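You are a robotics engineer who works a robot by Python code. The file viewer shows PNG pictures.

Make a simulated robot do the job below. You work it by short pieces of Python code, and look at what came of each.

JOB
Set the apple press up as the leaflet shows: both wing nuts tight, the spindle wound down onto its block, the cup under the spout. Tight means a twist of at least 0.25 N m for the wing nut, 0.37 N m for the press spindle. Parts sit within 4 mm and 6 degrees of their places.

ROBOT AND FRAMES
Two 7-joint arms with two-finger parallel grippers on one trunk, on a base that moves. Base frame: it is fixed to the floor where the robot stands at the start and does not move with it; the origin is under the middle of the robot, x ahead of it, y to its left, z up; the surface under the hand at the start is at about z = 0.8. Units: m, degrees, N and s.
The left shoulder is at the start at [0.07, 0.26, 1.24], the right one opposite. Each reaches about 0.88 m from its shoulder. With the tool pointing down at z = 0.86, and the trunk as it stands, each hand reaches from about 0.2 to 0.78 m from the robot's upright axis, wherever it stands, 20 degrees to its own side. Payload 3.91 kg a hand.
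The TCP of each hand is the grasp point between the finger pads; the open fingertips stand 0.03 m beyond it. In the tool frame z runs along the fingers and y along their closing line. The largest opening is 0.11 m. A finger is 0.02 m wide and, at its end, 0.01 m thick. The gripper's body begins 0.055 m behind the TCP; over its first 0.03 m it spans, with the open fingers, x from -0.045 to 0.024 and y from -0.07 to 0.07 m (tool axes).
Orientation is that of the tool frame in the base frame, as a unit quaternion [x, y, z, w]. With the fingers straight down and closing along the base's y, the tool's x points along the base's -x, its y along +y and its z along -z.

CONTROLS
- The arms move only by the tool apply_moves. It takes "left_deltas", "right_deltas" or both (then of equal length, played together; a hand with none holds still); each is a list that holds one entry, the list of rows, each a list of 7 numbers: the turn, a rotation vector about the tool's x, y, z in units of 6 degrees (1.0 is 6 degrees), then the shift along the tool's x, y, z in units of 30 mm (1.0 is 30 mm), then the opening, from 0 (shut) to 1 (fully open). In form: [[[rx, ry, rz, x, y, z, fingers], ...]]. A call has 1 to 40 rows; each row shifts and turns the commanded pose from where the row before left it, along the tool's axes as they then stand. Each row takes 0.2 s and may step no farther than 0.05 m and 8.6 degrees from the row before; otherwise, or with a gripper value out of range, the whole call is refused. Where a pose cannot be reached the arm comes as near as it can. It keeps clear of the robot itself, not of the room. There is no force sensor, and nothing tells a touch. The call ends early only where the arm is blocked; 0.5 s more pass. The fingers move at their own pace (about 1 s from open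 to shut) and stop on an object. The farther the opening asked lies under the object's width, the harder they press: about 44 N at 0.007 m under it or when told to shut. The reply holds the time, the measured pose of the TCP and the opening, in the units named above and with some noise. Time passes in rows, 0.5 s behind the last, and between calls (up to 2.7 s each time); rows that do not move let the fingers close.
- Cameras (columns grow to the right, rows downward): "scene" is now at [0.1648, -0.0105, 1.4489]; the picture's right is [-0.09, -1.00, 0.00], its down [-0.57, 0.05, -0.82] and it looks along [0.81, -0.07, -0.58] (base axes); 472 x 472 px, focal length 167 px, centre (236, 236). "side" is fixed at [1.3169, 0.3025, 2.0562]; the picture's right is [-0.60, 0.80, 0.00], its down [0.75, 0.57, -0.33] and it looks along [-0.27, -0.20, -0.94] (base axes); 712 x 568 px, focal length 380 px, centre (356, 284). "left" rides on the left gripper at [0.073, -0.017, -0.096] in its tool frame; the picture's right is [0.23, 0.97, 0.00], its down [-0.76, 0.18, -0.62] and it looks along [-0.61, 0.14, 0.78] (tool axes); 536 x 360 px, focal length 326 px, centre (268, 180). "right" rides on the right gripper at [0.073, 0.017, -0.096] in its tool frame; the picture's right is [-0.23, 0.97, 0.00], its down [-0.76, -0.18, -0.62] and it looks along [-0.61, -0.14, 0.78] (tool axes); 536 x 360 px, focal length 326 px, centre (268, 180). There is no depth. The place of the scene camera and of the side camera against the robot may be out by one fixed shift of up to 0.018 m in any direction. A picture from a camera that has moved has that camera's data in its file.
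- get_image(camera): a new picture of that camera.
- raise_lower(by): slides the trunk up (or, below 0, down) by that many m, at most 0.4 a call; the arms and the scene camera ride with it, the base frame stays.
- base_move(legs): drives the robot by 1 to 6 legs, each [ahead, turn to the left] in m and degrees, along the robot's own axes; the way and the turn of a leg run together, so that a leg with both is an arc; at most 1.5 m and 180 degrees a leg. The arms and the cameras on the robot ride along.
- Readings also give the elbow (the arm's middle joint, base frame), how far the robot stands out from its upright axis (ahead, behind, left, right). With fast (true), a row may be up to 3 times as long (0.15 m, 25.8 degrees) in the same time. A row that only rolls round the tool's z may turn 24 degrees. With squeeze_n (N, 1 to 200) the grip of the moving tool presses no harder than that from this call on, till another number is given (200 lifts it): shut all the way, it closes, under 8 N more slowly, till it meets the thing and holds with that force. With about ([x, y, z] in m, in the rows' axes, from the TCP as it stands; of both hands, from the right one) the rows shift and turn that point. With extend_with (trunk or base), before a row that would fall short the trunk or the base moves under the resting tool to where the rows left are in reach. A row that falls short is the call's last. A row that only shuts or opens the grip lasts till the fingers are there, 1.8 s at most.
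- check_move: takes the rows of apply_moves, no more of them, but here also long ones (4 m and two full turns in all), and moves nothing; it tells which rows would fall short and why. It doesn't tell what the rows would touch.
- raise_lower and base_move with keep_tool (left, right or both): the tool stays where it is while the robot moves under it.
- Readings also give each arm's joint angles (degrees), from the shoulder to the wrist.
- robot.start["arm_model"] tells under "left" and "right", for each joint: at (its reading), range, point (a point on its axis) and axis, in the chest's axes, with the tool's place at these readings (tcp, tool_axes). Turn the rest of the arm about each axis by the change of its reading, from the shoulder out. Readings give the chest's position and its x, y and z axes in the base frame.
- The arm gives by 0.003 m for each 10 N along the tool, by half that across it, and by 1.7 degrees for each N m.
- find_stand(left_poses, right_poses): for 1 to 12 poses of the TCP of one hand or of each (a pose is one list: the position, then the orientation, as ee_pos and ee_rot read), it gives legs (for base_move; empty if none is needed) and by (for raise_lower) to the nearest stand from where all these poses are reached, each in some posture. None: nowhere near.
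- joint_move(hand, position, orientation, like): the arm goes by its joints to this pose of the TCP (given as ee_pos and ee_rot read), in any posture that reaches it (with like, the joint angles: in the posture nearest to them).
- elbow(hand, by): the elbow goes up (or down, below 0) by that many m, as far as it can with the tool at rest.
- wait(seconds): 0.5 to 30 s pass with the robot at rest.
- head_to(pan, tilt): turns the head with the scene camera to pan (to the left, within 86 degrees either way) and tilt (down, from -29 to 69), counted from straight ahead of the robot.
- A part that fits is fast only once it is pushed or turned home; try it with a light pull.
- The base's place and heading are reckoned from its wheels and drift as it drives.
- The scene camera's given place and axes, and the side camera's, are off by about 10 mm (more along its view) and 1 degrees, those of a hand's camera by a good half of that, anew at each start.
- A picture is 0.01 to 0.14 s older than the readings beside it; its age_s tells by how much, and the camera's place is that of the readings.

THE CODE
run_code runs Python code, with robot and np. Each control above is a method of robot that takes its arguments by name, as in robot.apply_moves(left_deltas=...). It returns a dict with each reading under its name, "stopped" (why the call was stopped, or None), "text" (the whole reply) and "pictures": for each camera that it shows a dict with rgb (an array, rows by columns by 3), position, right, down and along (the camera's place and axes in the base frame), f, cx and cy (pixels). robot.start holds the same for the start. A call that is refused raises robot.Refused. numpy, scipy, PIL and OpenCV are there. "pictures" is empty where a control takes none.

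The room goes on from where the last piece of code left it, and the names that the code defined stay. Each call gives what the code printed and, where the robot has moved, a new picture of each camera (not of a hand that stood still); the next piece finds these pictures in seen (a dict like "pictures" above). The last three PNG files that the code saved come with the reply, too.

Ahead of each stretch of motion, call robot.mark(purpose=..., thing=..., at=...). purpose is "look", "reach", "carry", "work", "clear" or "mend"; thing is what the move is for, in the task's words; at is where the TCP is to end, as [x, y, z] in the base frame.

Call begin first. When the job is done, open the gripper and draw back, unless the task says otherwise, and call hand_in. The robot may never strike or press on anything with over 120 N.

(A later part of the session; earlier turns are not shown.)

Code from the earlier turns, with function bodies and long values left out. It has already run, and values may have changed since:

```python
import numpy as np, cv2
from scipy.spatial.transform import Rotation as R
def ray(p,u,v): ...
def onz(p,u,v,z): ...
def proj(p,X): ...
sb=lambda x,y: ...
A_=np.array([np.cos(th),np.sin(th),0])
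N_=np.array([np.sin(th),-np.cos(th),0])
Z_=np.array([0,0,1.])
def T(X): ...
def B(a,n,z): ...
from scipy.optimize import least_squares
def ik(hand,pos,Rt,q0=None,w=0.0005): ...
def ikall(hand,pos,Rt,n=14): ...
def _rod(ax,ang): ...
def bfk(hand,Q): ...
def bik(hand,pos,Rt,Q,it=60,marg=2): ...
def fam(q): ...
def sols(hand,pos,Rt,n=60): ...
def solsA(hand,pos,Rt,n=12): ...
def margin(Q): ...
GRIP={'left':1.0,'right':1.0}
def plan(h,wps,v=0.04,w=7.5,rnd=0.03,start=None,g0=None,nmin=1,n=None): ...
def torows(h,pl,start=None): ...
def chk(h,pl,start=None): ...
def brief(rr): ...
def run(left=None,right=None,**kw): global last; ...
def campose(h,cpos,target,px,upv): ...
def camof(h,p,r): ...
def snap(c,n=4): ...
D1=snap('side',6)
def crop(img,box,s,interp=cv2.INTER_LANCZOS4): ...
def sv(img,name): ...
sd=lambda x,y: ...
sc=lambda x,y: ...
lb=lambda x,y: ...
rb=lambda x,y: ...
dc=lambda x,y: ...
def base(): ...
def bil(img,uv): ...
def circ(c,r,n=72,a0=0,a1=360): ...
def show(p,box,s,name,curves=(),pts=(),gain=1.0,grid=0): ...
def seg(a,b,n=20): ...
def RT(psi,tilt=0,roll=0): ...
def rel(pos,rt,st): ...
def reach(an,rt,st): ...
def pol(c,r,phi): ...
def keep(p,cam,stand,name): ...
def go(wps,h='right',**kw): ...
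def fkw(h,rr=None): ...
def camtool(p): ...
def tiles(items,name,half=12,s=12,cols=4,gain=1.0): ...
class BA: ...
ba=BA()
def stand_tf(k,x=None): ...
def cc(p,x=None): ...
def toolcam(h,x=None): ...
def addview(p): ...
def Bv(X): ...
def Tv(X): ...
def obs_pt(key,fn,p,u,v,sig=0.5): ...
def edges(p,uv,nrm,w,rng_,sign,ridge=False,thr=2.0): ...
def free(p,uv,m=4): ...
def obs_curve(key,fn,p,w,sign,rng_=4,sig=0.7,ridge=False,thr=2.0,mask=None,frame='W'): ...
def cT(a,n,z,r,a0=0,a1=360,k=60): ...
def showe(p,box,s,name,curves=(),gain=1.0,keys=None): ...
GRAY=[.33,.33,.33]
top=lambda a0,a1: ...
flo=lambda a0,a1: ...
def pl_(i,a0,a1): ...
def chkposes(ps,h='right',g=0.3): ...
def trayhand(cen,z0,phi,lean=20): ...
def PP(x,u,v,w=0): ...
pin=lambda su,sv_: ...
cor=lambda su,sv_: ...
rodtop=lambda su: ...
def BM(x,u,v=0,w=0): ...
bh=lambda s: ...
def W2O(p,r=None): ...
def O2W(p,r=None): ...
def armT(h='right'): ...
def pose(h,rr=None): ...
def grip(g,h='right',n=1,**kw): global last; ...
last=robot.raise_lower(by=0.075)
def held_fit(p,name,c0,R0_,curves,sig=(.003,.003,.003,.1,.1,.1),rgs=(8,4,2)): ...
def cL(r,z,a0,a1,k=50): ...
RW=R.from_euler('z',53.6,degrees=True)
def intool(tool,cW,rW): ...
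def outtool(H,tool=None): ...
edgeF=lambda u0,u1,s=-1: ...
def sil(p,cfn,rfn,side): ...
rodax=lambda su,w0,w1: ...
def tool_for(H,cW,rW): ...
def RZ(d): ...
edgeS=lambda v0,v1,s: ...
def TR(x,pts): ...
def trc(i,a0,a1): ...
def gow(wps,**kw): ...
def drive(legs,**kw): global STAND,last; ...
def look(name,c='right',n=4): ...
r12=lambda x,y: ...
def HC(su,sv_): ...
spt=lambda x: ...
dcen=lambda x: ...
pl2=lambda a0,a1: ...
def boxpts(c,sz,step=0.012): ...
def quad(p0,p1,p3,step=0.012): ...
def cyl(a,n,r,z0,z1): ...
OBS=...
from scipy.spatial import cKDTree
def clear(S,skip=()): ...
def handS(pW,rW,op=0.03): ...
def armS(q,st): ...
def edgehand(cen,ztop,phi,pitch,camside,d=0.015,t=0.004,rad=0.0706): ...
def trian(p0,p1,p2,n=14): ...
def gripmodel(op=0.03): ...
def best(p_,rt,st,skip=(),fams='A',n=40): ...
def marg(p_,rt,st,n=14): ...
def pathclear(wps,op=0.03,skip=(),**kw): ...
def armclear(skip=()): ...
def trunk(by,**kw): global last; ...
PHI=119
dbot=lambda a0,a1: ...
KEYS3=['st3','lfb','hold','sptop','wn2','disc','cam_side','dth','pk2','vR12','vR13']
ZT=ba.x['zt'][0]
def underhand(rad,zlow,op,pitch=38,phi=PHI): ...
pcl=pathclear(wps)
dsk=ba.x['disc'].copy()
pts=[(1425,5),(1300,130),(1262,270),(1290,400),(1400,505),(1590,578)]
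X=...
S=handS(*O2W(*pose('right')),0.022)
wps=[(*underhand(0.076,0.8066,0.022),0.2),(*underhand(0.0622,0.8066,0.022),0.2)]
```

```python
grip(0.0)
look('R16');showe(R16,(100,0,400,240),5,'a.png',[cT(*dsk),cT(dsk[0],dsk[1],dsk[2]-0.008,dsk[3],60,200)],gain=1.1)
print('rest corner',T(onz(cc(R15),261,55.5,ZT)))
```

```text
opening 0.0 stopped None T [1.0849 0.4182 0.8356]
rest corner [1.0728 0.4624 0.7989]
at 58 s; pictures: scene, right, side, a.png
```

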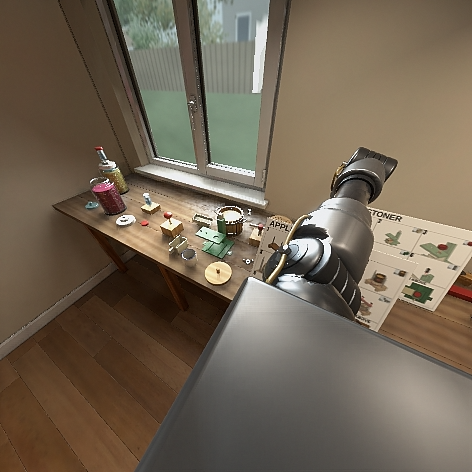

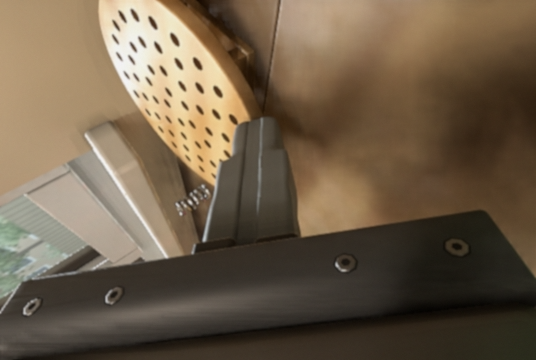

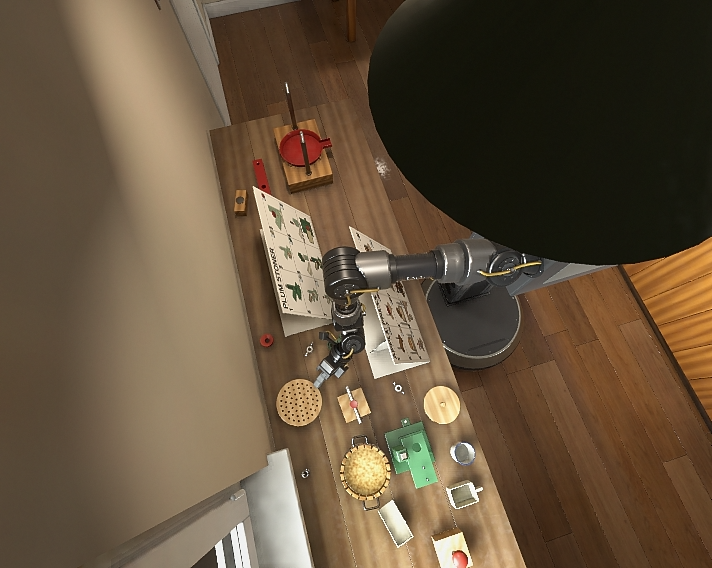

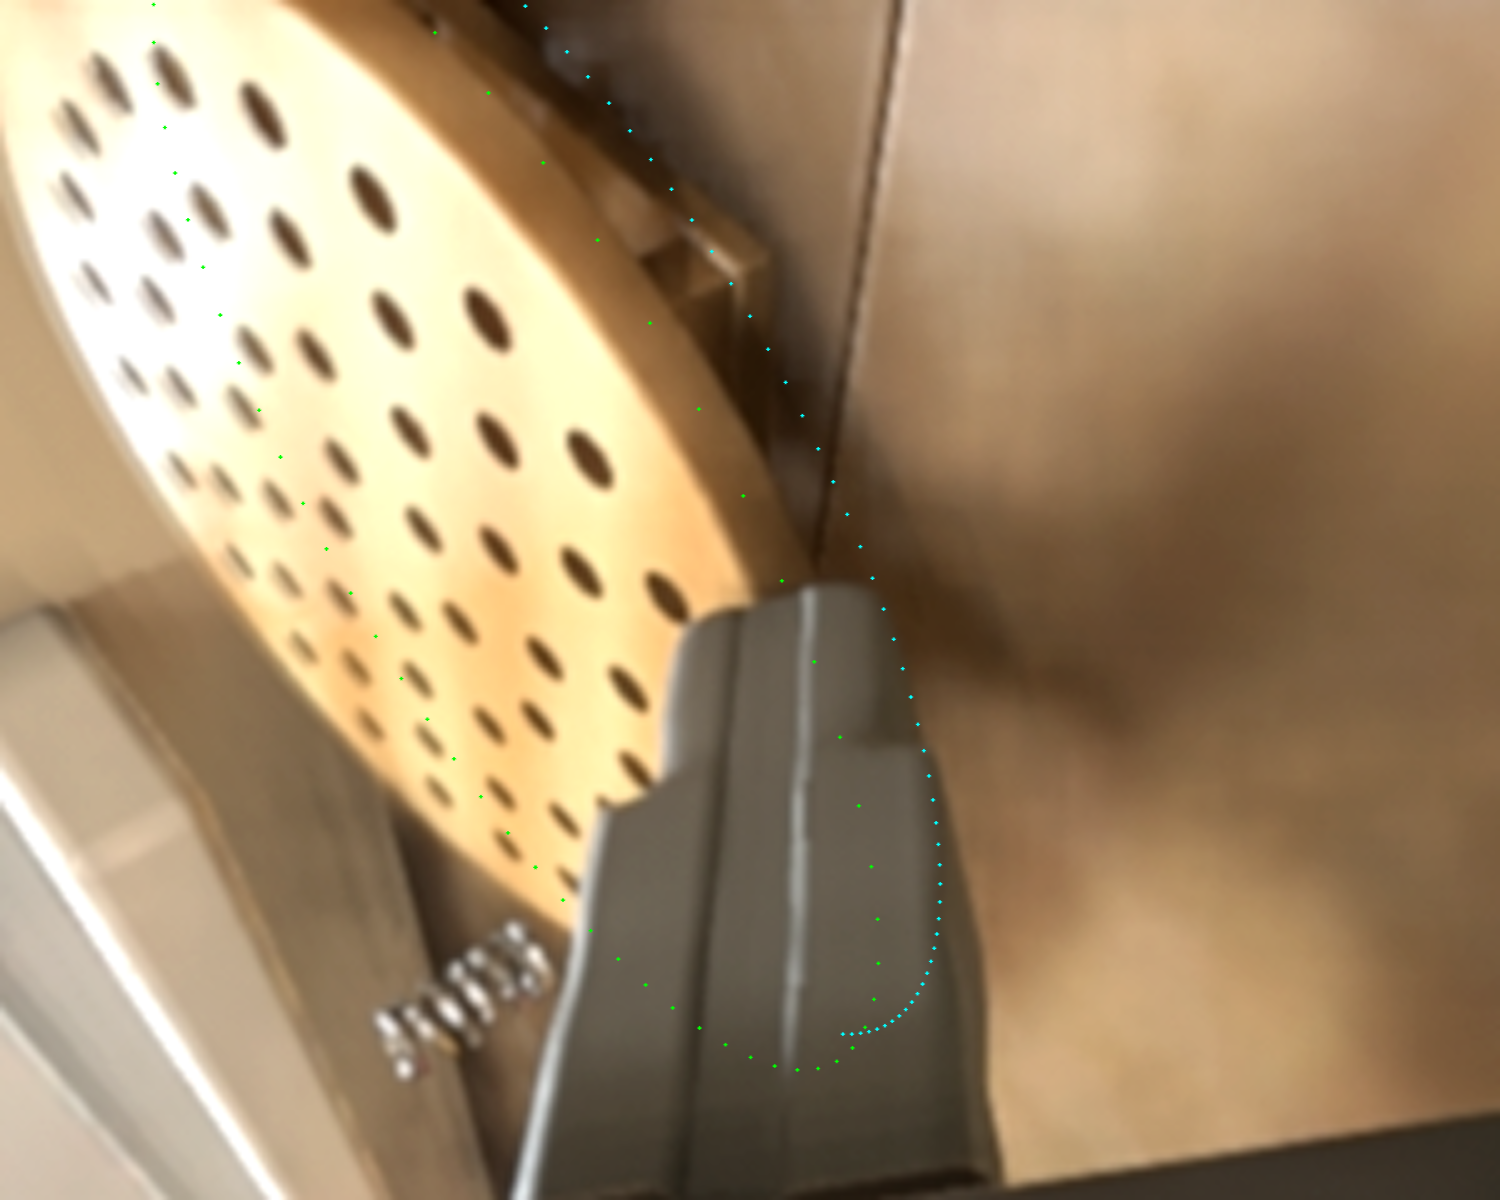

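```python
look('R17');look('D17','side');look('S17','scene')
showe(R17,(0,0,536,300),3,'a.png',[cT(*dsk)],gain=1.0)
sv(np.hstack([crop(D1['rgb'],(260,360,350,440),9),crop(D17['rgb'],(260,360,350,440),9)]),'b.png')
```

```text
at 58 s; pictures: a.png, b.png
```

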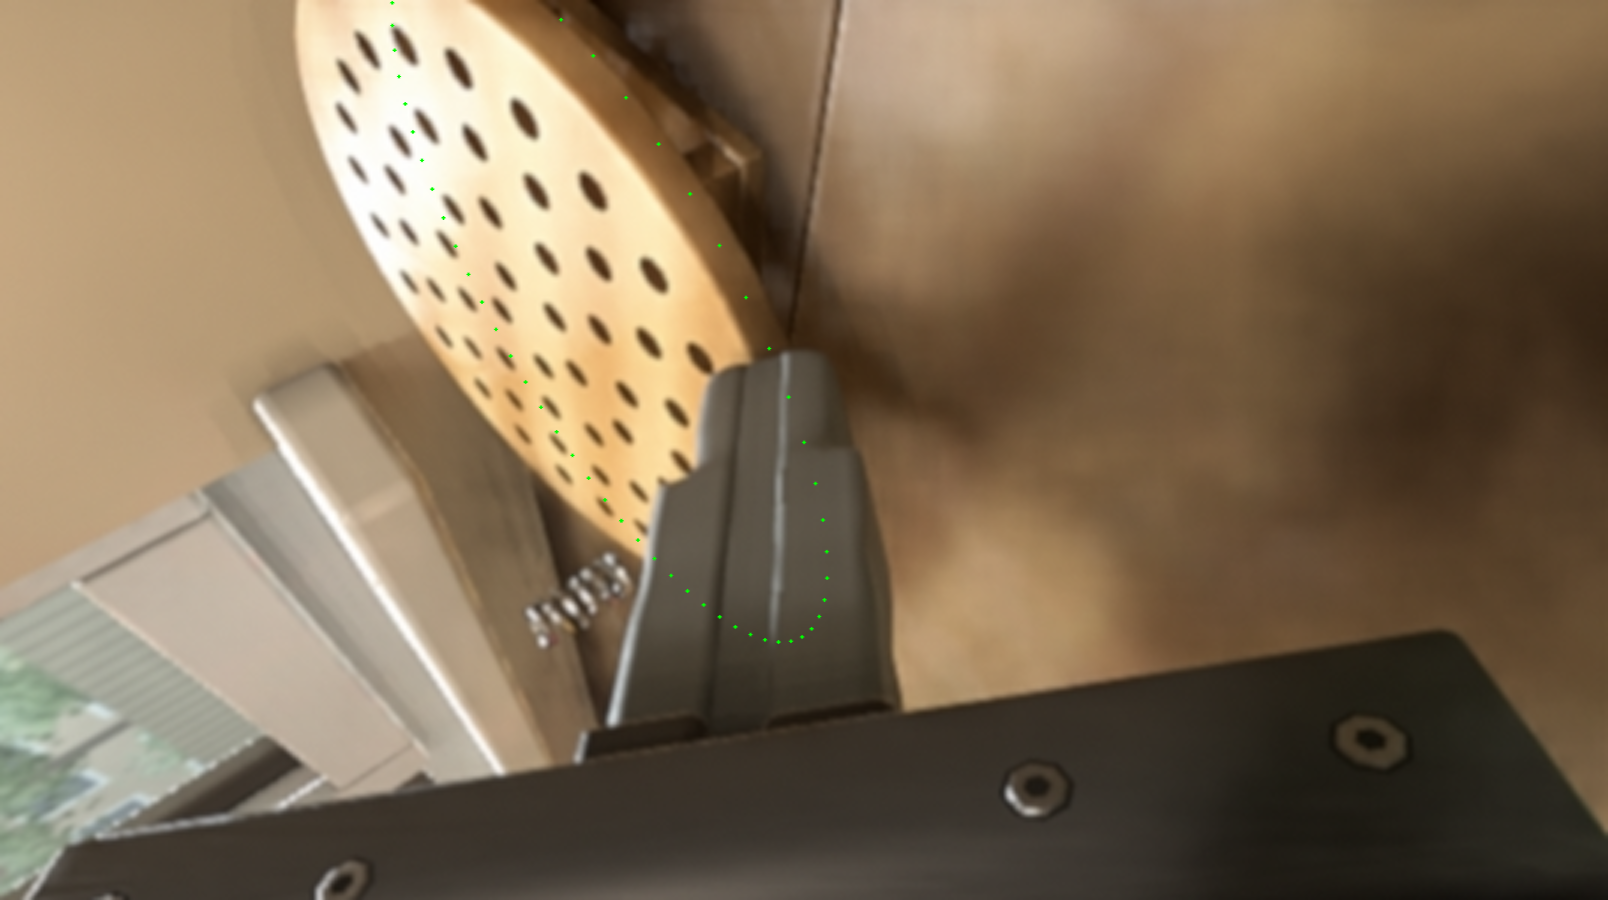

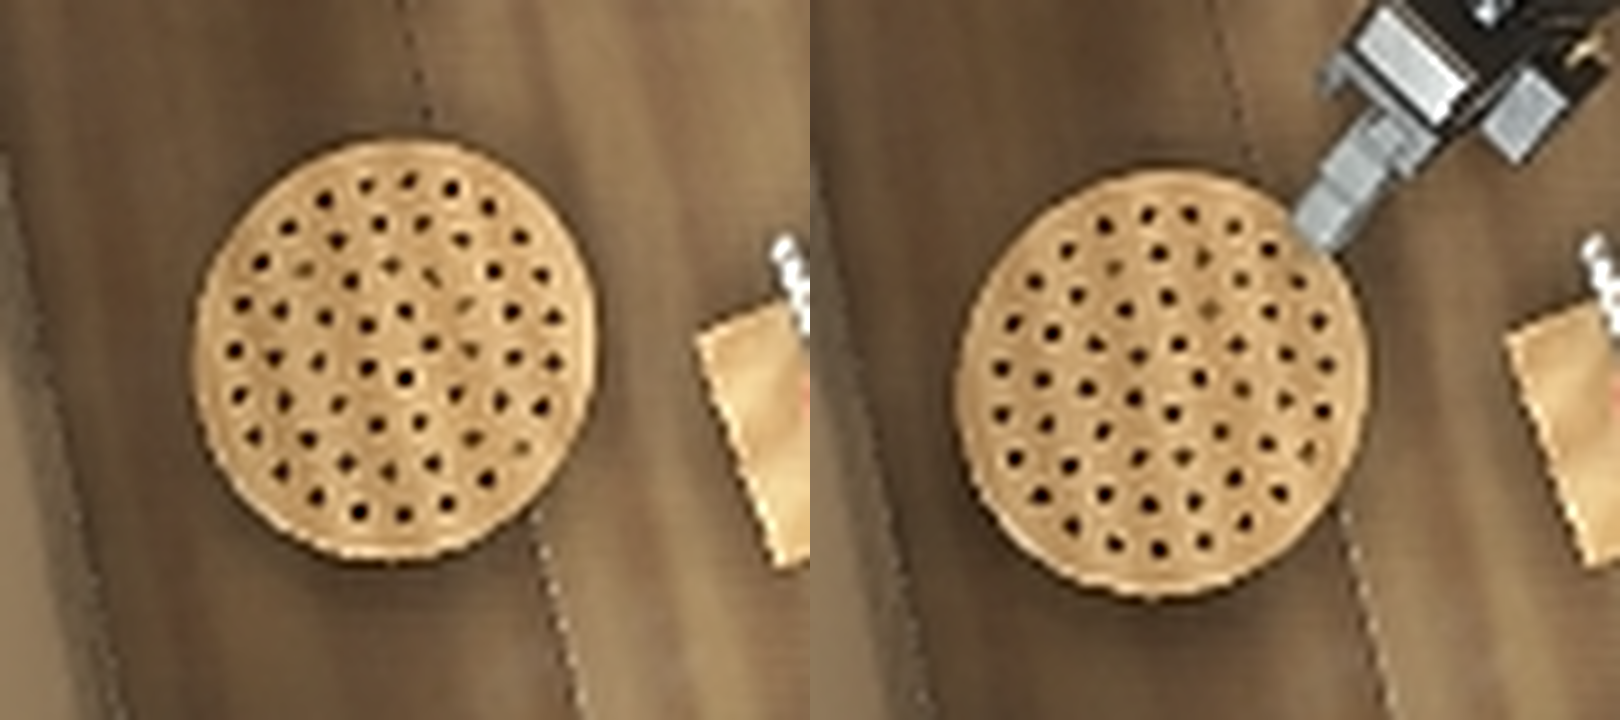

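```python
def dots(p,box,thr=12,s=1.2):
    g=p['rgb'].astype(np.float32).mean(2);d=cv2.GaussianBlur(g,(0,0),s*3)-cv2.GaussianBlur(g,(0,0),s*0.6)
    n_,lab,st_,cen=cv2.connectedComponentsWithStats((d>thr).astype(np.uint8));o=[]
    for i in range(1,n_):
        if 1<=st_[i,4]<160 and max(st_[i,2:4])<20:
            yy,xx=np.nonzero(lab==i);w=d[yy,xx]-thr*0.8;u,v=(xx*w).sum()/w.sum()+.5,(yy*w).sum()/w.sum()+.5
            if box[0]<u<box[2] and box[1]<v<box[3]: o.append((u,v))
    return np.array(o)
d12=dots(R12,(205,30,298,122));X=np.array([T(onz(cc(R12),u,v,dsk[2])) for u,v in d12])-dsk[:3]
m=np.hypot(X[:,0],X[:,1])<0.062;HOL=np.c_[X[m,0],-X[m,1],0*X[m,0]];print(len(HOL),np.sort(np.hypot(X[m,0],X[m,1])).round(3))
def DP(x,pts): return Tv(B(*x['dp'][:3])+(RW*R.from_rotvec(x['dp'][3:])).apply(pts))
def discfit(views,init,keys=('dp',),gate=(6,3,1.5)):
    ba.add('dp',init,[.03,.03,.03,.5,.5,.5])
    for gt in gate:
        ks=[]
        for p,box,thr,s in views:
            D=dots(p,box,thr,s);uv=proj(cc(p),Bv(DP(ba.x,HOL)));dd,i=cKDTree(D).query(uv);ok=dd<gt*(0.4 if p['cam']=='side' else 1)+0.3
            k='hol@'+p['name'];ks.append(k);ba.obs[k]=lambda x,p=p,ok=ok,t=D[i[ok]]:(proj(cc(p,x),Bv(DP(x,HOL[ok])))-t)/1.0
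            print(p['name'],ok.sum(),end=' ')
        ba.solve(list(keys),ks,verbose=gt==gate[-1])
    for k in ks: ba.obs.pop(k)
    ba.p('dp');return ba.x['dp'].copy()
# start from the outline
ba.add('dp',[1.13,0.505,0.83,0,0,-0.1],[.03,.03,.03,.5,.5,.01])
man=[(R17,np.array([(297,30),(320,150),(375,270),(450,370),(540,480),(620,540),(470,15),(560,95),(650,205),(720,310)])/3),(D17,np.array([(145,380),(205,238),(365,170),(555,340),(520,490),(350,598),(190,520)])/9+[260,360])]
ba.obs['man']=lambda x:np.concatenate([cKDTree(proj(cc(p,x),Bv(DP(x,cL(0.0702,0,0,360,3000))))).query(u)[0] for p,u in man])
ba.solve(['dp'],['man']);ba.obs.pop('man');ba.p('dp')
print('tilt deg',np.degrees(ba.x['dp'][3:]));e=DP(ba.x,cL(0.0702,0,0,360,13));print(e)
showe(R17,(0,0,536,300),3,'a.png',[DP(ba.x,cL(0.0702,0,0,360,90)),DP(ba.x,HOL)],gain=1.0)
show(R17,(170,0,280,120),10,'b.png',gain=1.8);
```

```text
56 [0.012 0.012 0.012 0.012 0.012 0.027 0.027 0.027 0.027 0.027 0.027 0.027 0.027 0.027 0.027 0.027 0.042 0.042 0.042 0.042 0.042 0.042 0.042 0.042 0.042 0.042
 0.042 0.042 0.042 0.042 0.042 0.042 0.042 0.056 0.056 0.056 0.056 0.056 0.056 0.056 0.056 0.056 0.056 0.056 0.056 0.056 0.056 0.056 0.056 0.056 0.056 0.056
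 0.056 0.056 0.056 0.056]
rms {'man': 0.7}
dp [ 1.1318  0.5032  0.8257 -0.1638 -0.0156 -0.0988] +- [0.0011 0.0013 0.0005 0.0064 0.0056 0.0067]
tilt deg [-9.3868 -0.8941 -5.6604]
[[1.2016 0.51   0.8274]
 [1.1958 0.4746 0.8215]
 [1.1728 0.4469 0.8167]
 [1.1388 0.4343 0.8143]
 [1.1029 0.4401 0.815 ]
 [1.0748 0.4628 0.8186]
 [1.0619 0.4964 0.8241]
 [1.0678 0.5318 0.83  ]
 [1.0908 0.5595 0.8347]
 [1.1248 0.5721 0.8371]
 [1.1607 0.5663 0.8364]
 [1.1888 0.5435 0.8328]
 [1.2016 0.51   0.8274]]
at 58 s; pictures: a.png, b.png
```

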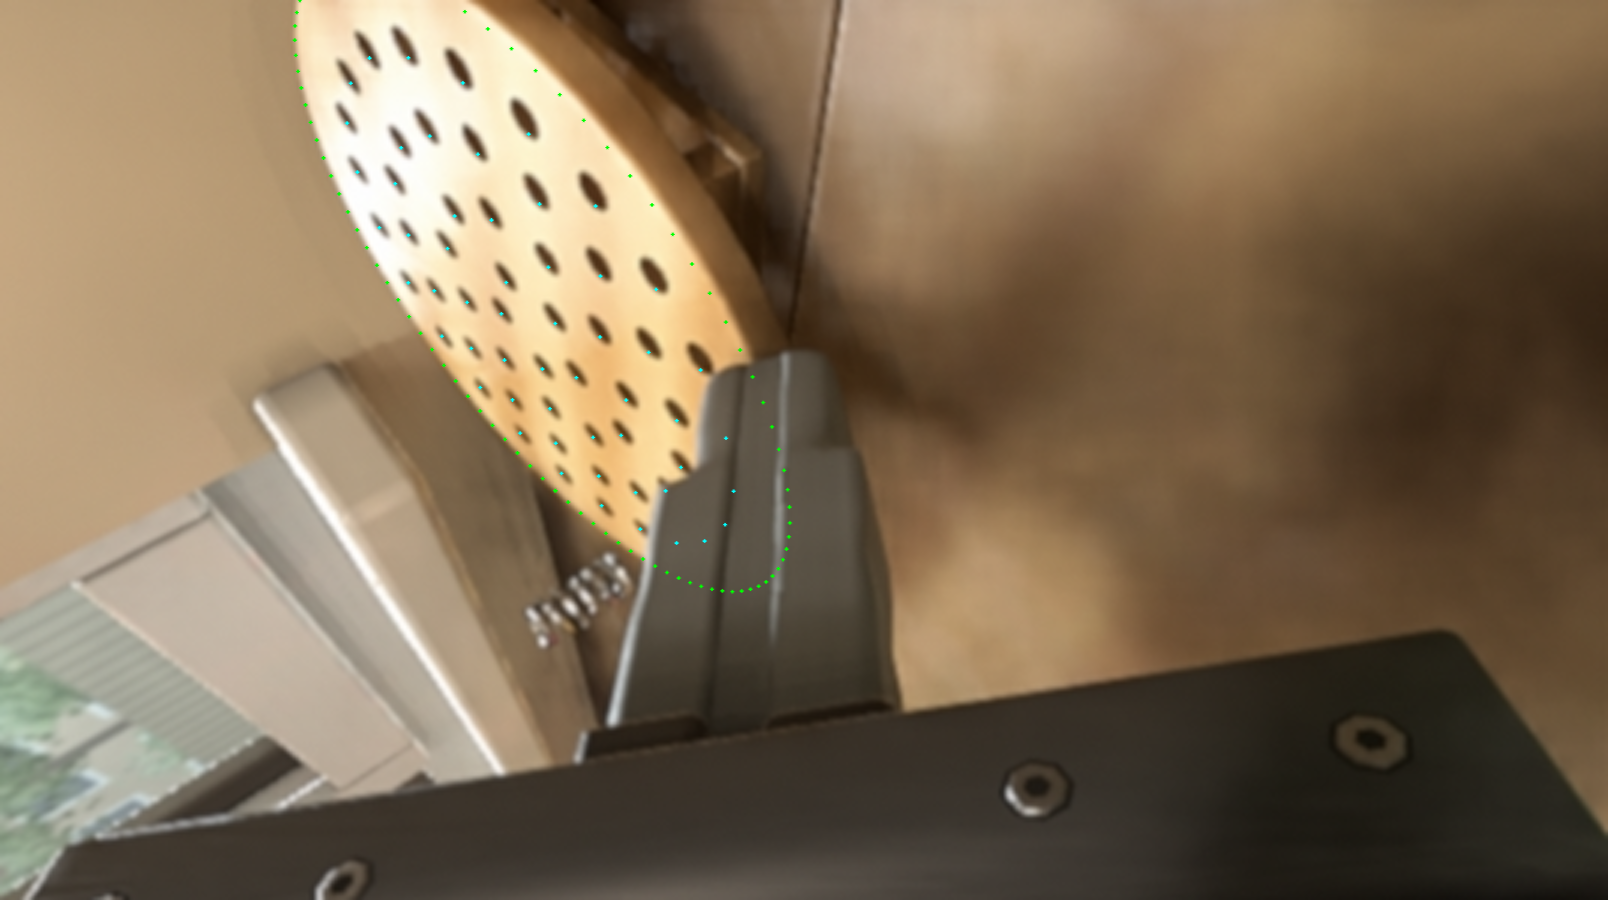

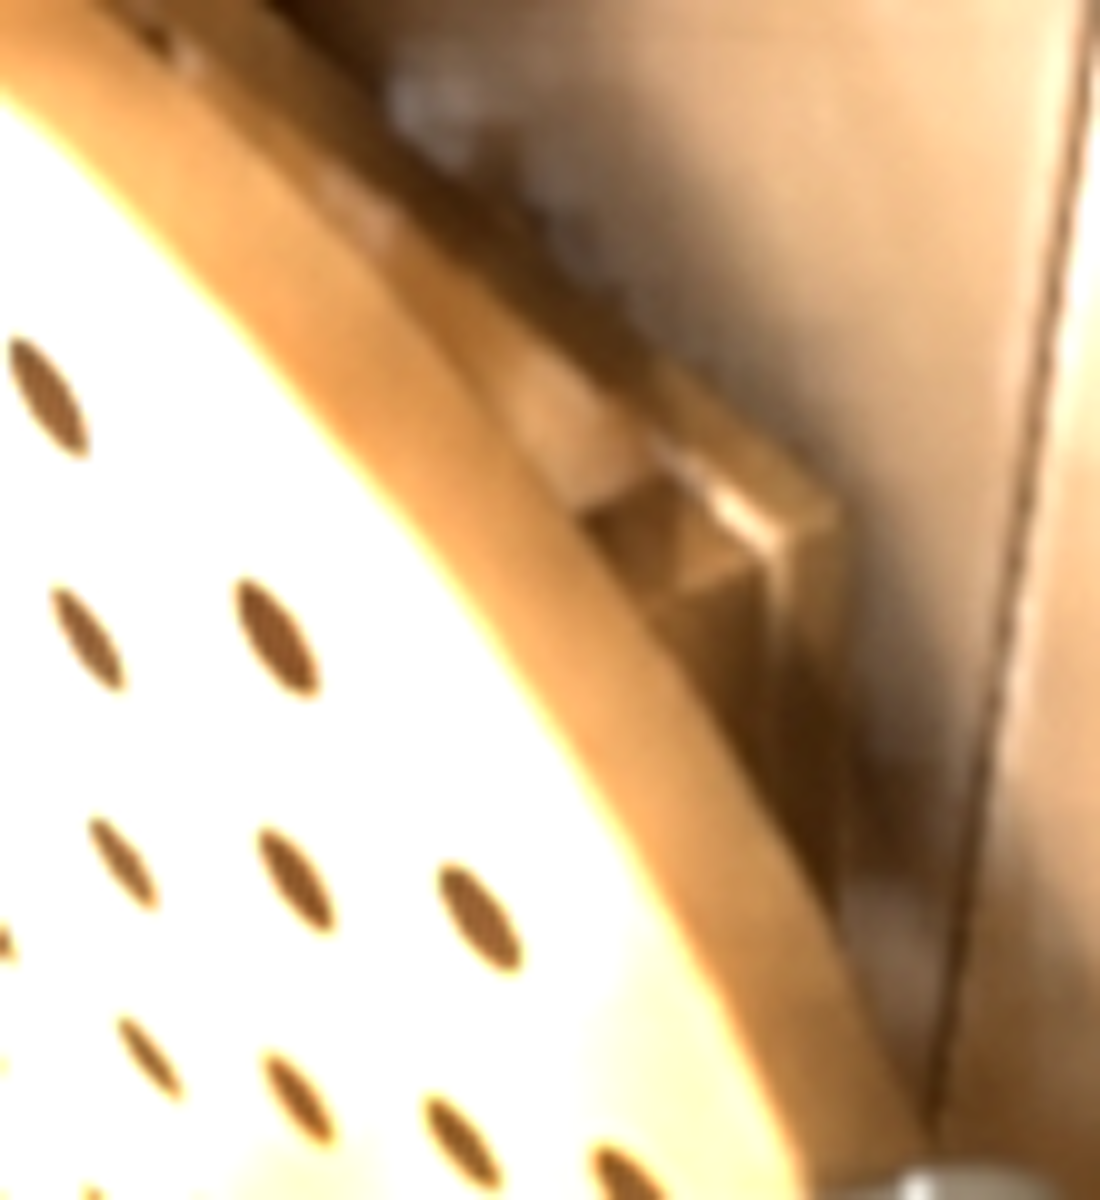

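```python
dp=discfit([(R17,(100,5,240,180),10,3.0),(D17,(278,382,321,424),25,1.0)],ba.x['dp'].copy(),gate=(7,4,2))
print(np.degrees(dp[3:]))
c0=np.array([[1.0726-dsk[0],-(0.4625-dsk[1]),ZT-dsk[2]]])
print('corner if attached',DP(ba.x,c0),proj(cc(R17),Bv(DP(ba.x,c0))),'if fixed',proj(cc(R17),B(1.0726,0.4625,ZT)))
M=(RW*R.from_rotvec(dp[3:]))
def indisc(p,u,v,h):
    o,d=ray(cc(p),u,v);o=M.inv().apply(o-B(*dp[:3]));d=M.inv().apply(d);return o+d*(h-o[2])/d[2]
for nm,(x,y) in dict(low=(838,505),mid=(778,548),b1=(765,558),b2=(670,472),b3=(585,520),b4=(680,595),lowL=(270,5),midL=(160,45),lowR=(850,880),midR=(778,780)).items():
    print(nm,[indisc(R17,170+x/10,y/10,h).round(4).tolist() for h in(-0.0217,-0.016,-0.008)])
```

```text
R17 43 D17 56 R17 42 D17 56 R17 41 D17 56 rms {'hol@R17': 0.3, 'hol@D17': 0.2}
dp [ 1.1302  0.5029  0.8255 -0.1599 -0.0194 -0.0754] +- [0.0003 0.0002 0.0001 0.0038 0.0035 0.0027]
[-9.1594 -1.1118 -4.3188]
corner if attached [[1.0821 0.4781 0.7989]] [[238.4876  53.175 ]] if fixed [259.3008  56.2669]
low [[-0.0588, 0.034, -0.0217], [-0.0652, 0.0382, -0.016], [-0.0742, 0.0442, -0.008]]
mid [[-0.0538, 0.0308, -0.0217], [-0.0605, 0.0353, -0.016], [-0.0699, 0.0415, -0.008]]
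b1 [[-0.0527, 0.0301, -0.0217], [-0.0594, 0.0346, -0.016], [-0.0689, 0.0409, -0.008]]
b2 [[-0.0533, 0.0237, -0.0217], [-0.06, 0.0285, -0.016], [-0.0694, 0.0353, -0.008]]
b3 [[-0.0464, 0.0183, -0.0217], [-0.0535, 0.0235, -0.016], [-0.0635, 0.0307, -0.008]]
b4 [[-0.0464, 0.025, -0.0217], [-0.0536, 0.0298, -0.016], [-0.0636, 0.0365, -0.008]]
lowL [[-0.0616, -0.004, -0.0217], [-0.0679, 0.0025, -0.016], [-0.0766, 0.0116, -0.008]]
midL [[-0.0545, -0.0123, -0.0217], [-0.0611, -0.0054, -0.016], [-0.0705, 0.0044, -0.008]]
lowR [[-0.037, 0.0384, -0.0217], [-0.0447, 0.0424, -0.016], [-0.0555, 0.048, -0.008]]
midR [[-0.0398, 0.0328, -0.0217], [-0.0473, 0.0371, -0.016], [-0.0578, 0.0432, -0.008]]
at 58 s; pictures: none, as the robot has not moved
```

```python
robot.mark(purpose='mend',thing='drain grid',at=list(pose('right')[0]))
grip(0.22,n=3)
look('R18');look('D18','side')
ba.add('dp',[1.131,0.504,0.8206,0,0,-0.075],[.03,.03,.03,.5,.5,.5])
showe(R18,(0,0,536,300),3,'a.png',[DP(ba.x,cL(0.0702,0,0,360,90)),DP(ba.x,HOL)],gain=1.0)
show(R18,(180,0,300,130),9,'b.png',gain=2.0);
```

```text
opening 0.0233 stopped None T [1.0852 0.4196 0.8365]
at 59 s; pictures: scene, right, side, a.png, b.png
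```

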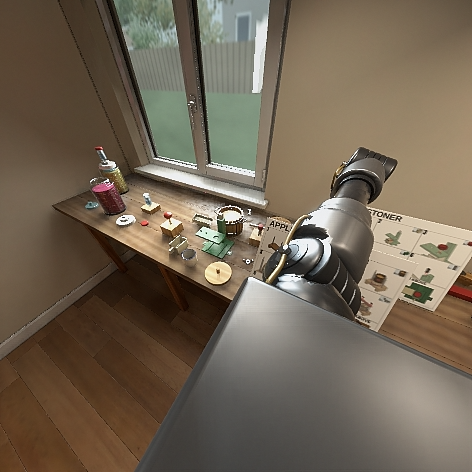

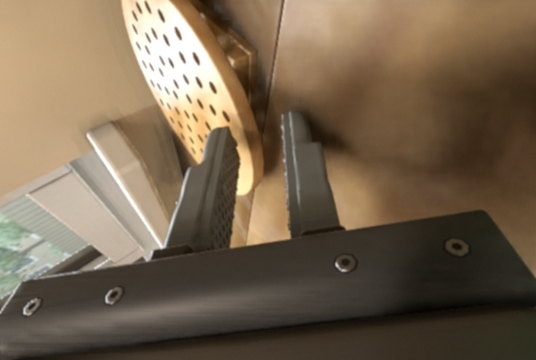

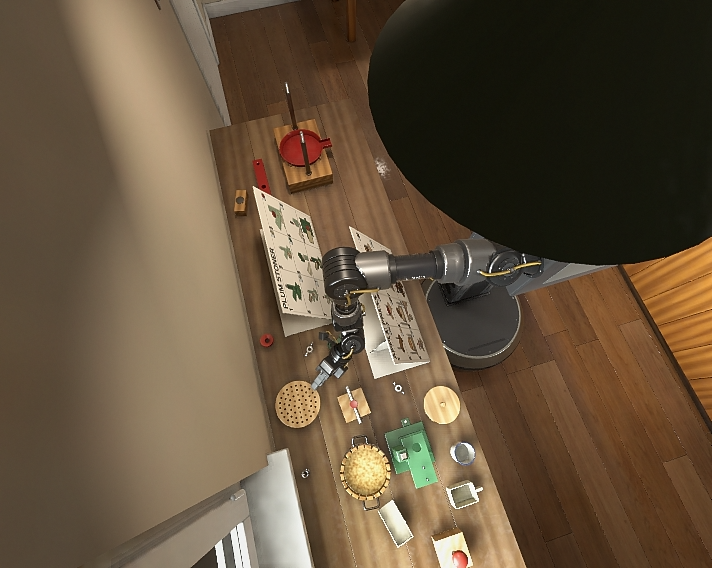

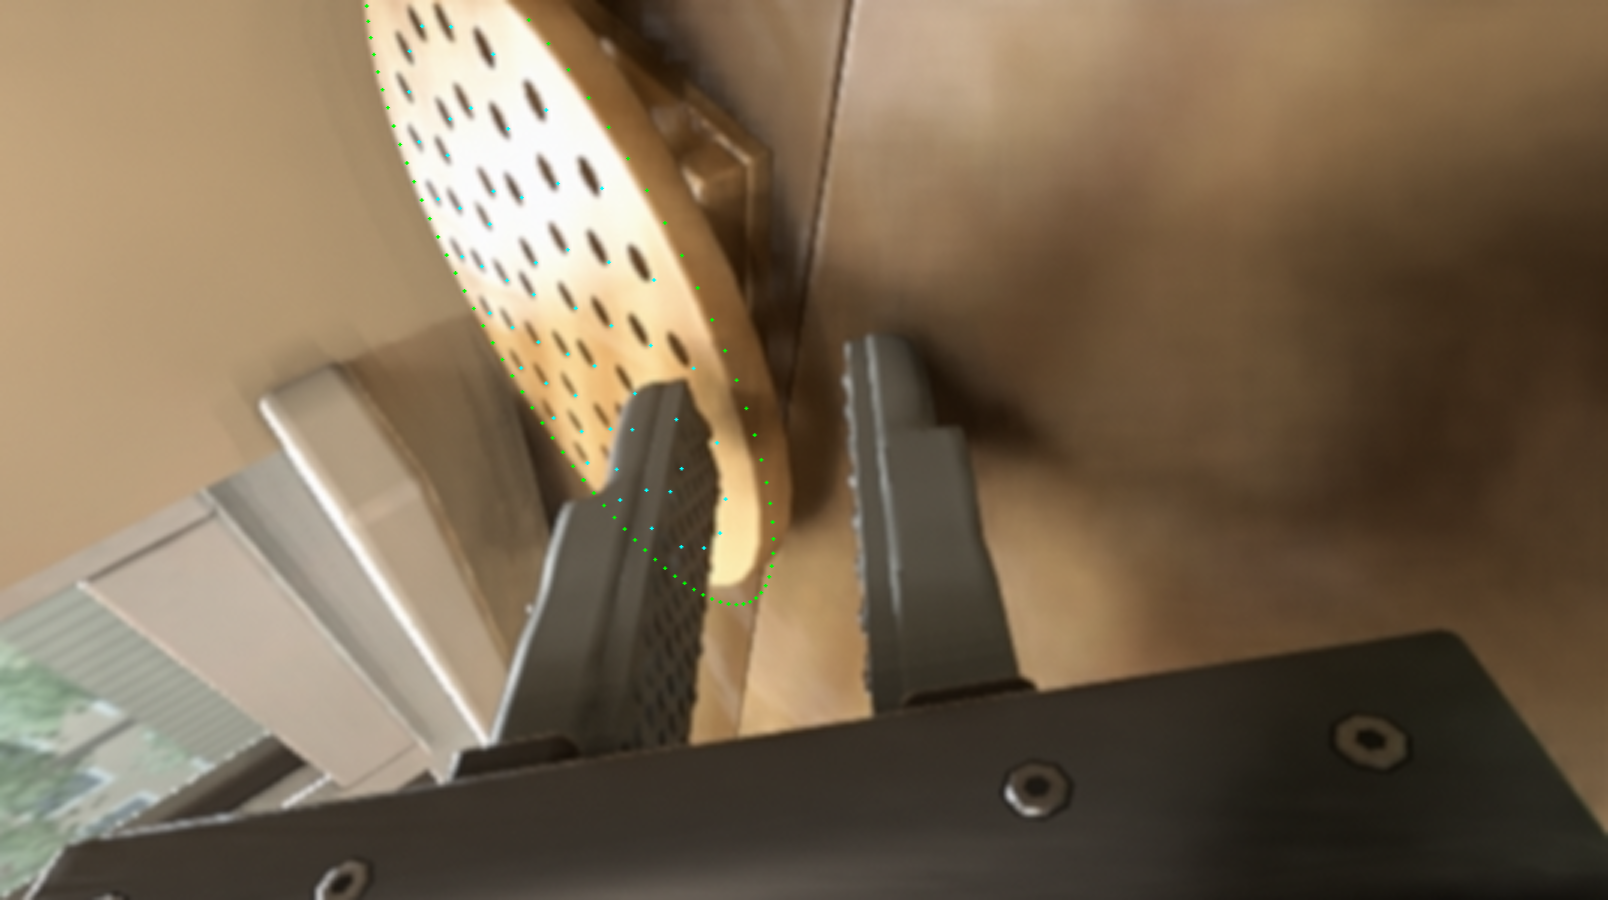

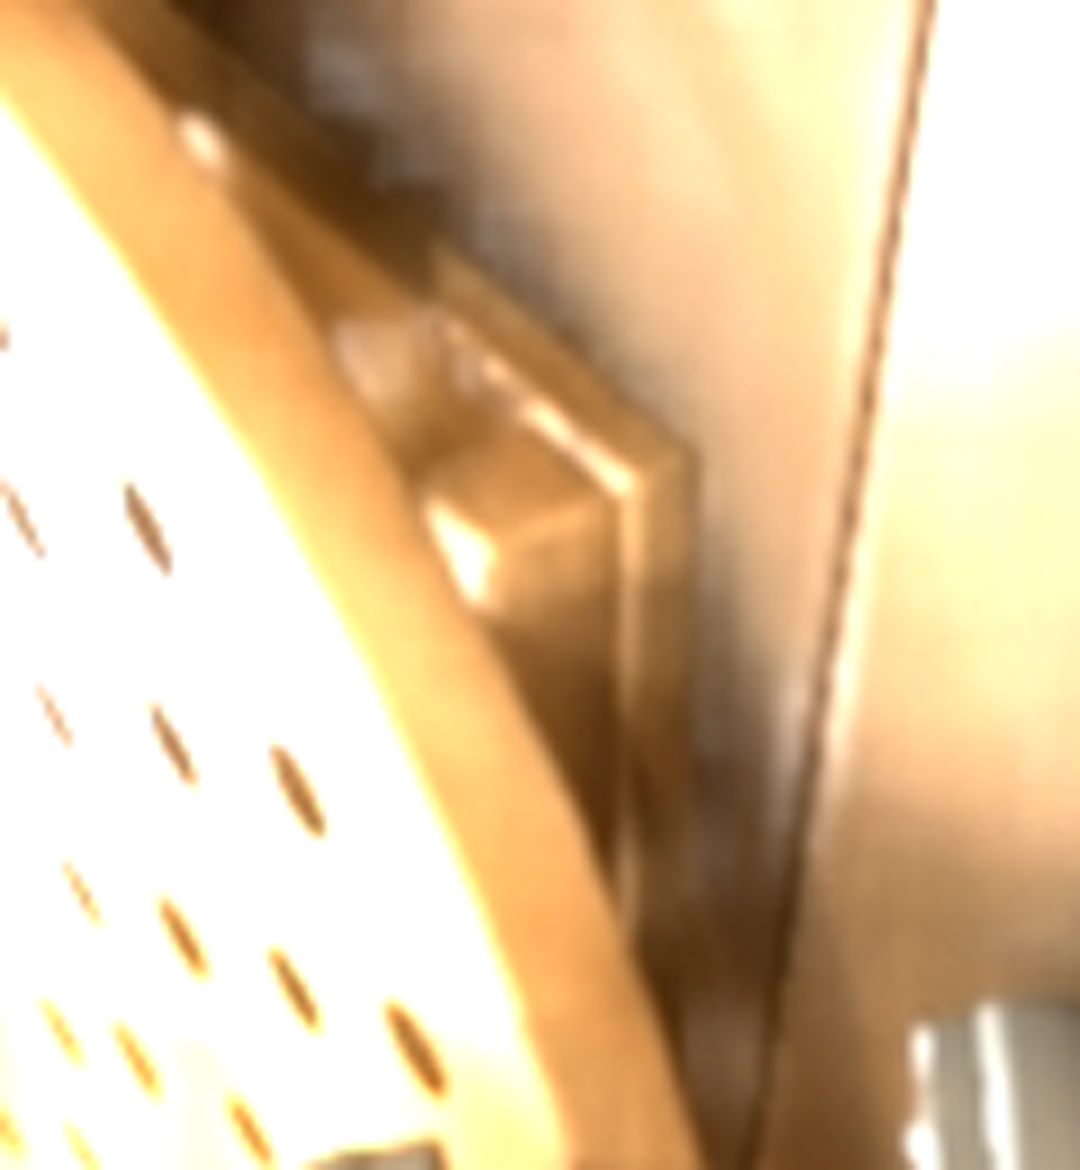

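```python
dp=discfit([(R18,(120,3,240,170),10,3.0),(D18,(278,384,321,426),25,1.0)],[1.132,0.507,0.8206,0,0,-0.075],gate=(6,4,2))
print(np.degrees(dp[3:]))
for nm,(x,y),zs in(('low',(697,452),(ZT,)),('low2',(690,850),(ZT,)),('low3',(270,95),(ZT,)),('mid',(630,492),(0.803,0.804,0.805)),('bat_bot',(605,498),(0.804,)),('bat_top',(497,548),(0.811,0.8126)),('bat_top2',(422,490),(0.811,0.8126))):
    print(nm,[T(onz(cc(R18),180+x/9,y/9,z)).round(4).tolist() for z in zs])
print('wall foot',[T(onz(cc(p),u,v,ZT)) for p,u,v in((R13,100,20),(R13,135,230),(R12,140,10),(R12,200,150))])
```

```text
R18 31 D18 56 R18 31 D18 56 R18 31 D18 56 rms {'hol@R18': 0.3, 'hol@D18': 0.2}
dp [ 1.134   0.5097  0.8192  0.0006  0.0001 -0.0654] +- [0.0003 0.0003 0.0002 0.0043 0.005  0.0034]
[ 0.0349  0.0084 -3.748 ]
low [[1.0729, 0.467, 0.7989]]
low2 [[1.0994, 0.465, 0.7989]]
low3 [[1.0757, 0.5045, 0.7989]]
mid [[1.0736, 0.4671, 0.803], [1.0722, 0.4659, 0.804], [1.0709, 0.4647, 0.805]]
bat_bot [[1.074, 0.4679, 0.804]]
bat_top [[1.0733, 0.4674, 0.811], [1.0709, 0.4652, 0.8126]]
bat_top2 [[1.0743, 0.4736, 0.811], [1.0719, 0.4713, 0.8126]]
wall foot [array([1.1372, 0.6107, 0.7989]), array([1.5239, 0.6211, 0.7989]), array([1.0059, 0.6085, 0.7989]), array([1.2311, 0.6097, 0.7989])]
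at 59 s; pictures: none, as the robot has not moved
```

```python
dsk=np.array([dp[0],dp[1],0.8192,0.0702]);PHI=114;OP=0.0233
wps=[(*underhand(0.075,0.8058,OP,36,PHI),0.22),(*underhand(0.0615,0.8055,OP,36,PHI),0.22)]
print(pathclear(wps))
robot.mark(purpose='mend',thing='drain grid',at=list(W2O(B(*wps[-1][0]))))
if gow(wps,v=0.006,w=2,rnd=0.003):
    armclear();look('R19')
    dp=discfit([(R19,(120,3,260,190),10,3.0)],dp,gate=(5,3,2))
    showe(R19,(150,0,400,220),5,'a.png',[DP(ba.x,cL(0.0702,0,0,360,90)),DP(ba.x,cL(0.0702,-0.008,60,200,60))],gain=1.3)
    tp,tr=O2W(*camtool(R19))
    def disc_in_tool(dp,tp,tr):
        M=RW*R.from_rotvec(dp[3:]);Pb=tr.inv().apply(B(*dp[:3])+M.apply(cL(0.0702,-0.008,0,360,721))-tp);i=Pb[:,2].argmin()
        nn=tr.inv().apply(M.apply([0,0,1]))
        print('nearest bottom edge in tool',Pb[i],'overlap',round(0.03-Pb[i,2],4),'angle to pads',np.degrees([np.arcsin(nn[2]),np.arcsin(nn[0])]).round(1),'lower pad y',last['right_opening']/2+0.001)
    disc_in_tool(dp,tp,tr);print('want',wps[-1][0],'cam',T(tp))
```

```text
[(0.0, 'table'), (0.015, 'lever'), (0.017, 'holder'), (0.041, 'wn1')]
right 7 rows; err mm [-5.2  2.5  2.6] deg [-0.01  0.47 -0.06]
t 60.8 stopped None base [0.5747, 0.4755, 52.8] chest 1.2029
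  left T [ 1.4443 -0.6825  1.1125] [-0.044, 0.974, 0.068, 0.21] open 0.1099 q [-33.6, 129.8, 37.8, 119.2, -47.0, 13.5, 108.2]
  right T [1.1075 0.4341 0.8356] [-0.561, 0.695, -0.351, 0.282] open 0.0237 q [47.2, 103.1, -120.6, 105.2, 20.4, -48.5, 40.7]
elbow [0.9238 0.2764 1.2336] wrist [1.039  0.2929 0.9491] arm [(0.031, 'apple'), (0.065, 'holder')] hand [(0.003, 'table'), (0.017, 'holder'), (0.018, 'lever')]
R19 32 R19 31 R19 31 rms {'hol@R19': 0.2}
dp [ 1.1331  0.5096  0.8206 -0.0005  0.0015 -0.0693] +- [0.0004 0.0005 0.0002 0.0036 0.0046 0.0035]
nearest bottom edge in tool [0.0024 0.0107 0.0232] overlap 0.0068 angle to pads [-36.4  -0.1] lower pad y 0.01285
want [1.1021 0.4381 0.8334] cam [1.1017 0.4332 0.835 ]
at 61 s; pictures: scene, right, side, a.png
```

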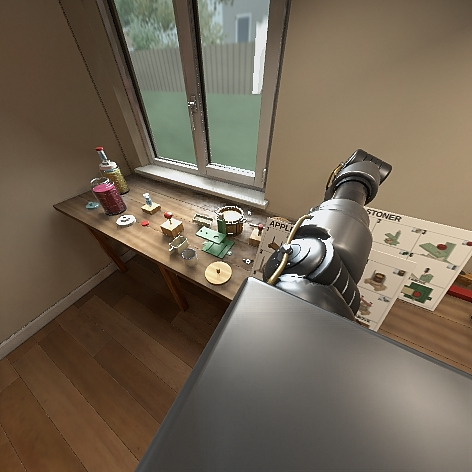

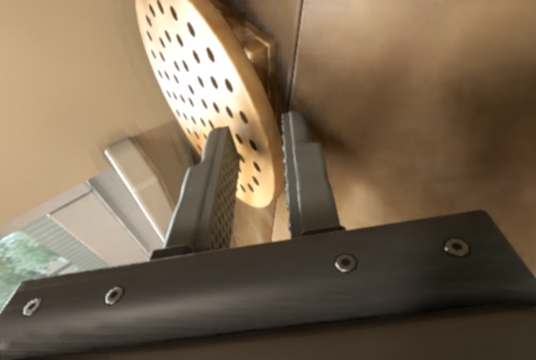

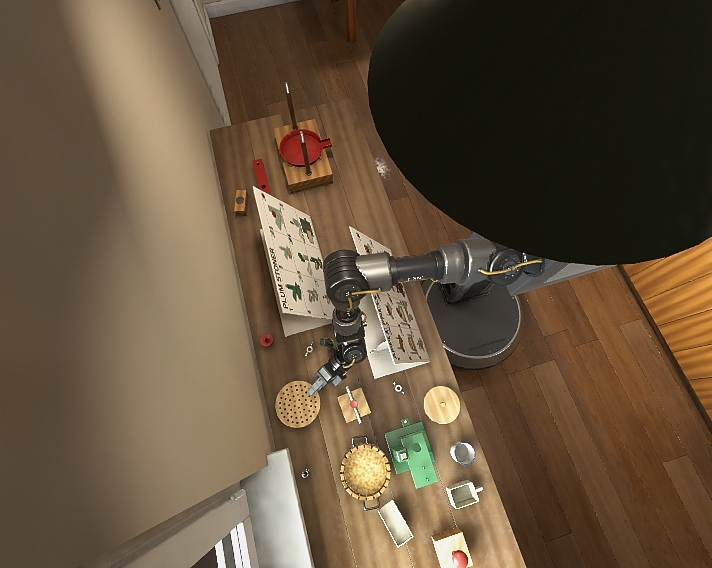

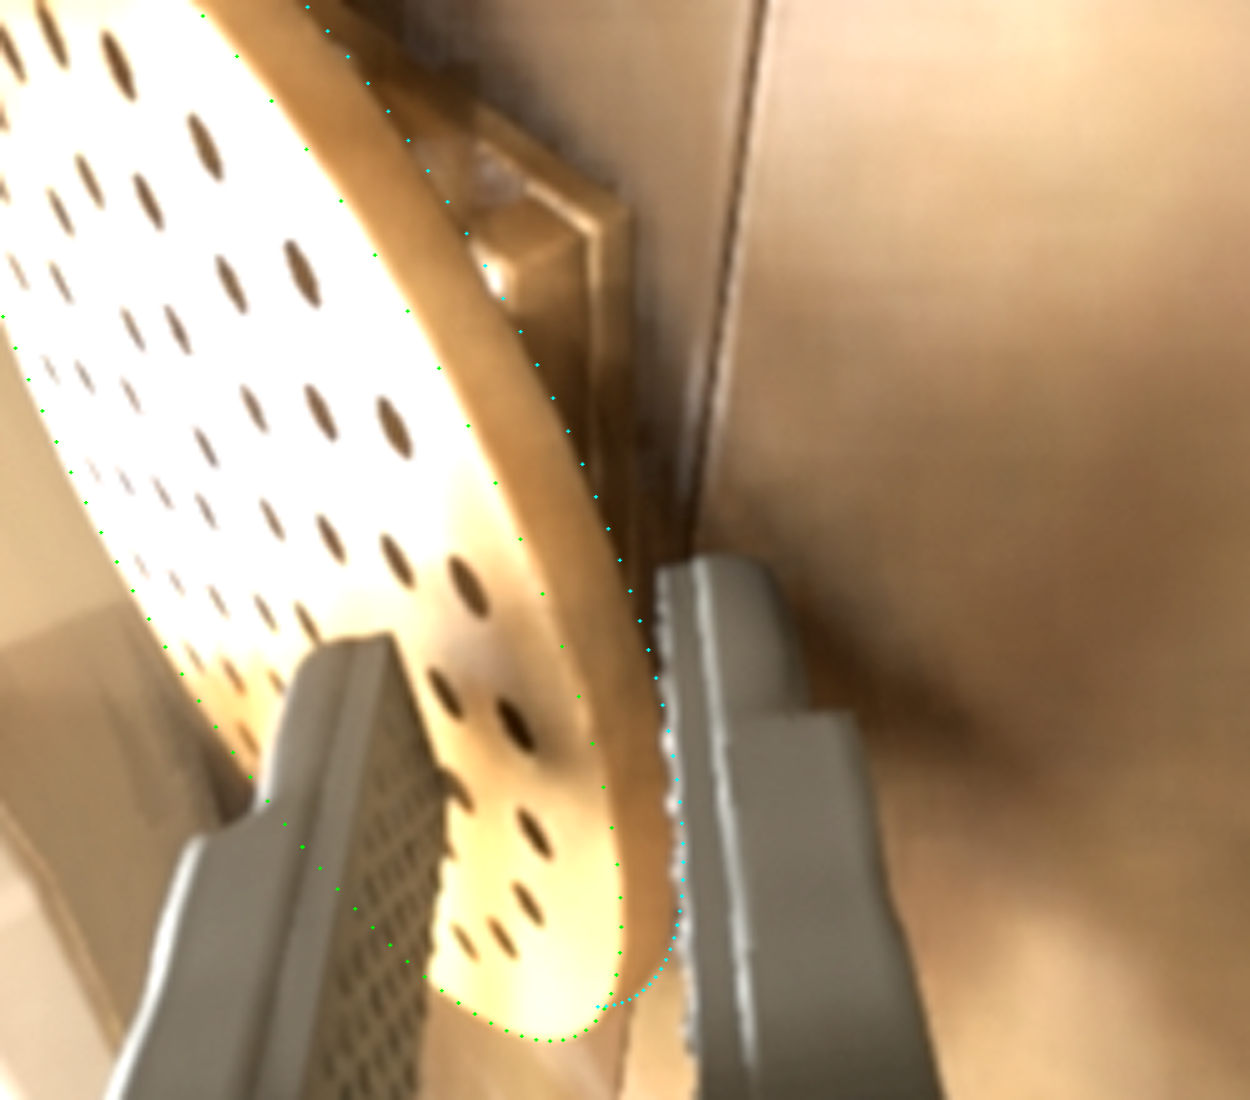

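```python
uu=-(np.cos(np.radians(PHI))*A_-np.sin(np.radians(PHI))*N_)
def archand(beta,e,pitch,Frad=0.0695,op=OP):
    b,p_=np.radians(beta),np.radians(pitch)
    rad=-Frad+0.1404*np.cos(b)-e*np.cos(p_);z=ZT+0.1404*np.sin(b)-e*np.sin(p_)
    return underhand(rad,z,op,pitch,PHI)
cmd=W2O(B(*wps[-1][0])-Z_*0.001,wps[-1][1])
def gocmd(wps,cmd,**kw):
    """like gow, but the rows start from the commanded pose cmd"""
    global last,CMD
    akw={k:kw.pop(k) for k in('squeeze_n',) if k in kw}
    pl=plan('right',[(*W2O(B(*w[0]),w[1]),*w[2:]) for w in wps],start=cmd,**kw);rows=torows('right',pl,cmd)
    t=robot.check_move(right_deltas=[rows[:40]])['text']
    if 'every row' not in t: print('NOT RUN',t);return None
    last=robot.apply_moves(right_deltas=[rows],**akw);GRIP['right']=pl[-1][2];CMD=pl[-1][:2];p,r=pose('right')
    print(len(rows),'rows; err T mm',((T(p)-T(CMD[0]))*1000).round(1),'deg',np.degrees((r*CMD[1].inv()).as_rotvec()).round(2),'open',last['right_opening'],'q',last['right_joint angles'],last['stopped'],'t',last['time'])
    return last
wps=[archand(7,0.010,36),archand(12,0.011,36),archand(18,0.012,36),archand(25,0.013,36)]
print([w[0] for w in wps],T(O2W(cmd[0])))
if gocmd(wps,cmd,v=0.008,rnd=0.003):
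    armclear();look('R20');look('D20','side')
    ax=RW.inv().apply(np.cross(Z_,uu));b=np.radians(25);cen=T(B(dsk[0],dsk[1],ZT)+uu*(0.0695-0.0702*np.cos(b)+0.008*np.sin(b))+Z_*(0.0702*np.sin(b)+0.008*np.cos(b)))
    init=np.r_[cen,(R.from_rotvec(ax*b)*R.from_rotvec(dp[3:])).as_rotvec()];ba.add('dp',init,[.03,.03,.03,.5,.5,.5])
    showe(R20,(100,0,400,240),5,'a.png',[DP(ba.x,cL(0.0702,0,0,360,90)),DP(ba.x,cL(0.0702,-0.008,60,200,60))],gain=1.3)
    showe(D20,(260,360,350,440),9,'b.png',[DP(ba.x,cL(0.0702,0,0,360,40)),DP(ba.x,HOL)])
```

```text
[array([1.102 , 0.4379, 0.838 ]), array([1.1032, 0.4405, 0.8495]), array([1.105 , 0.4447, 0.8631]), array([1.1079, 0.4512, 0.8785])] [1.1021 0.4381 0.8324]
8 rows; err T mm [-0.4 -1.2 -1.2] deg [-0.02  0.3  -0.11] open 0.0241 q [48.4, 109.4, -112.5, 107.3, 10.4, -45.3, 41.3] None t 62.6
elbow [0.8977 0.2712 1.2595] wrist [1.0453 0.3106 0.9897] arm [(0.043, 'apple'), (0.077, 'holder')] hand [(0.02, 'holder'), (0.044, 'table'), (0.053, 'plum')]
at 63 s; pictures: scene, right, side, a.png, b.png
```

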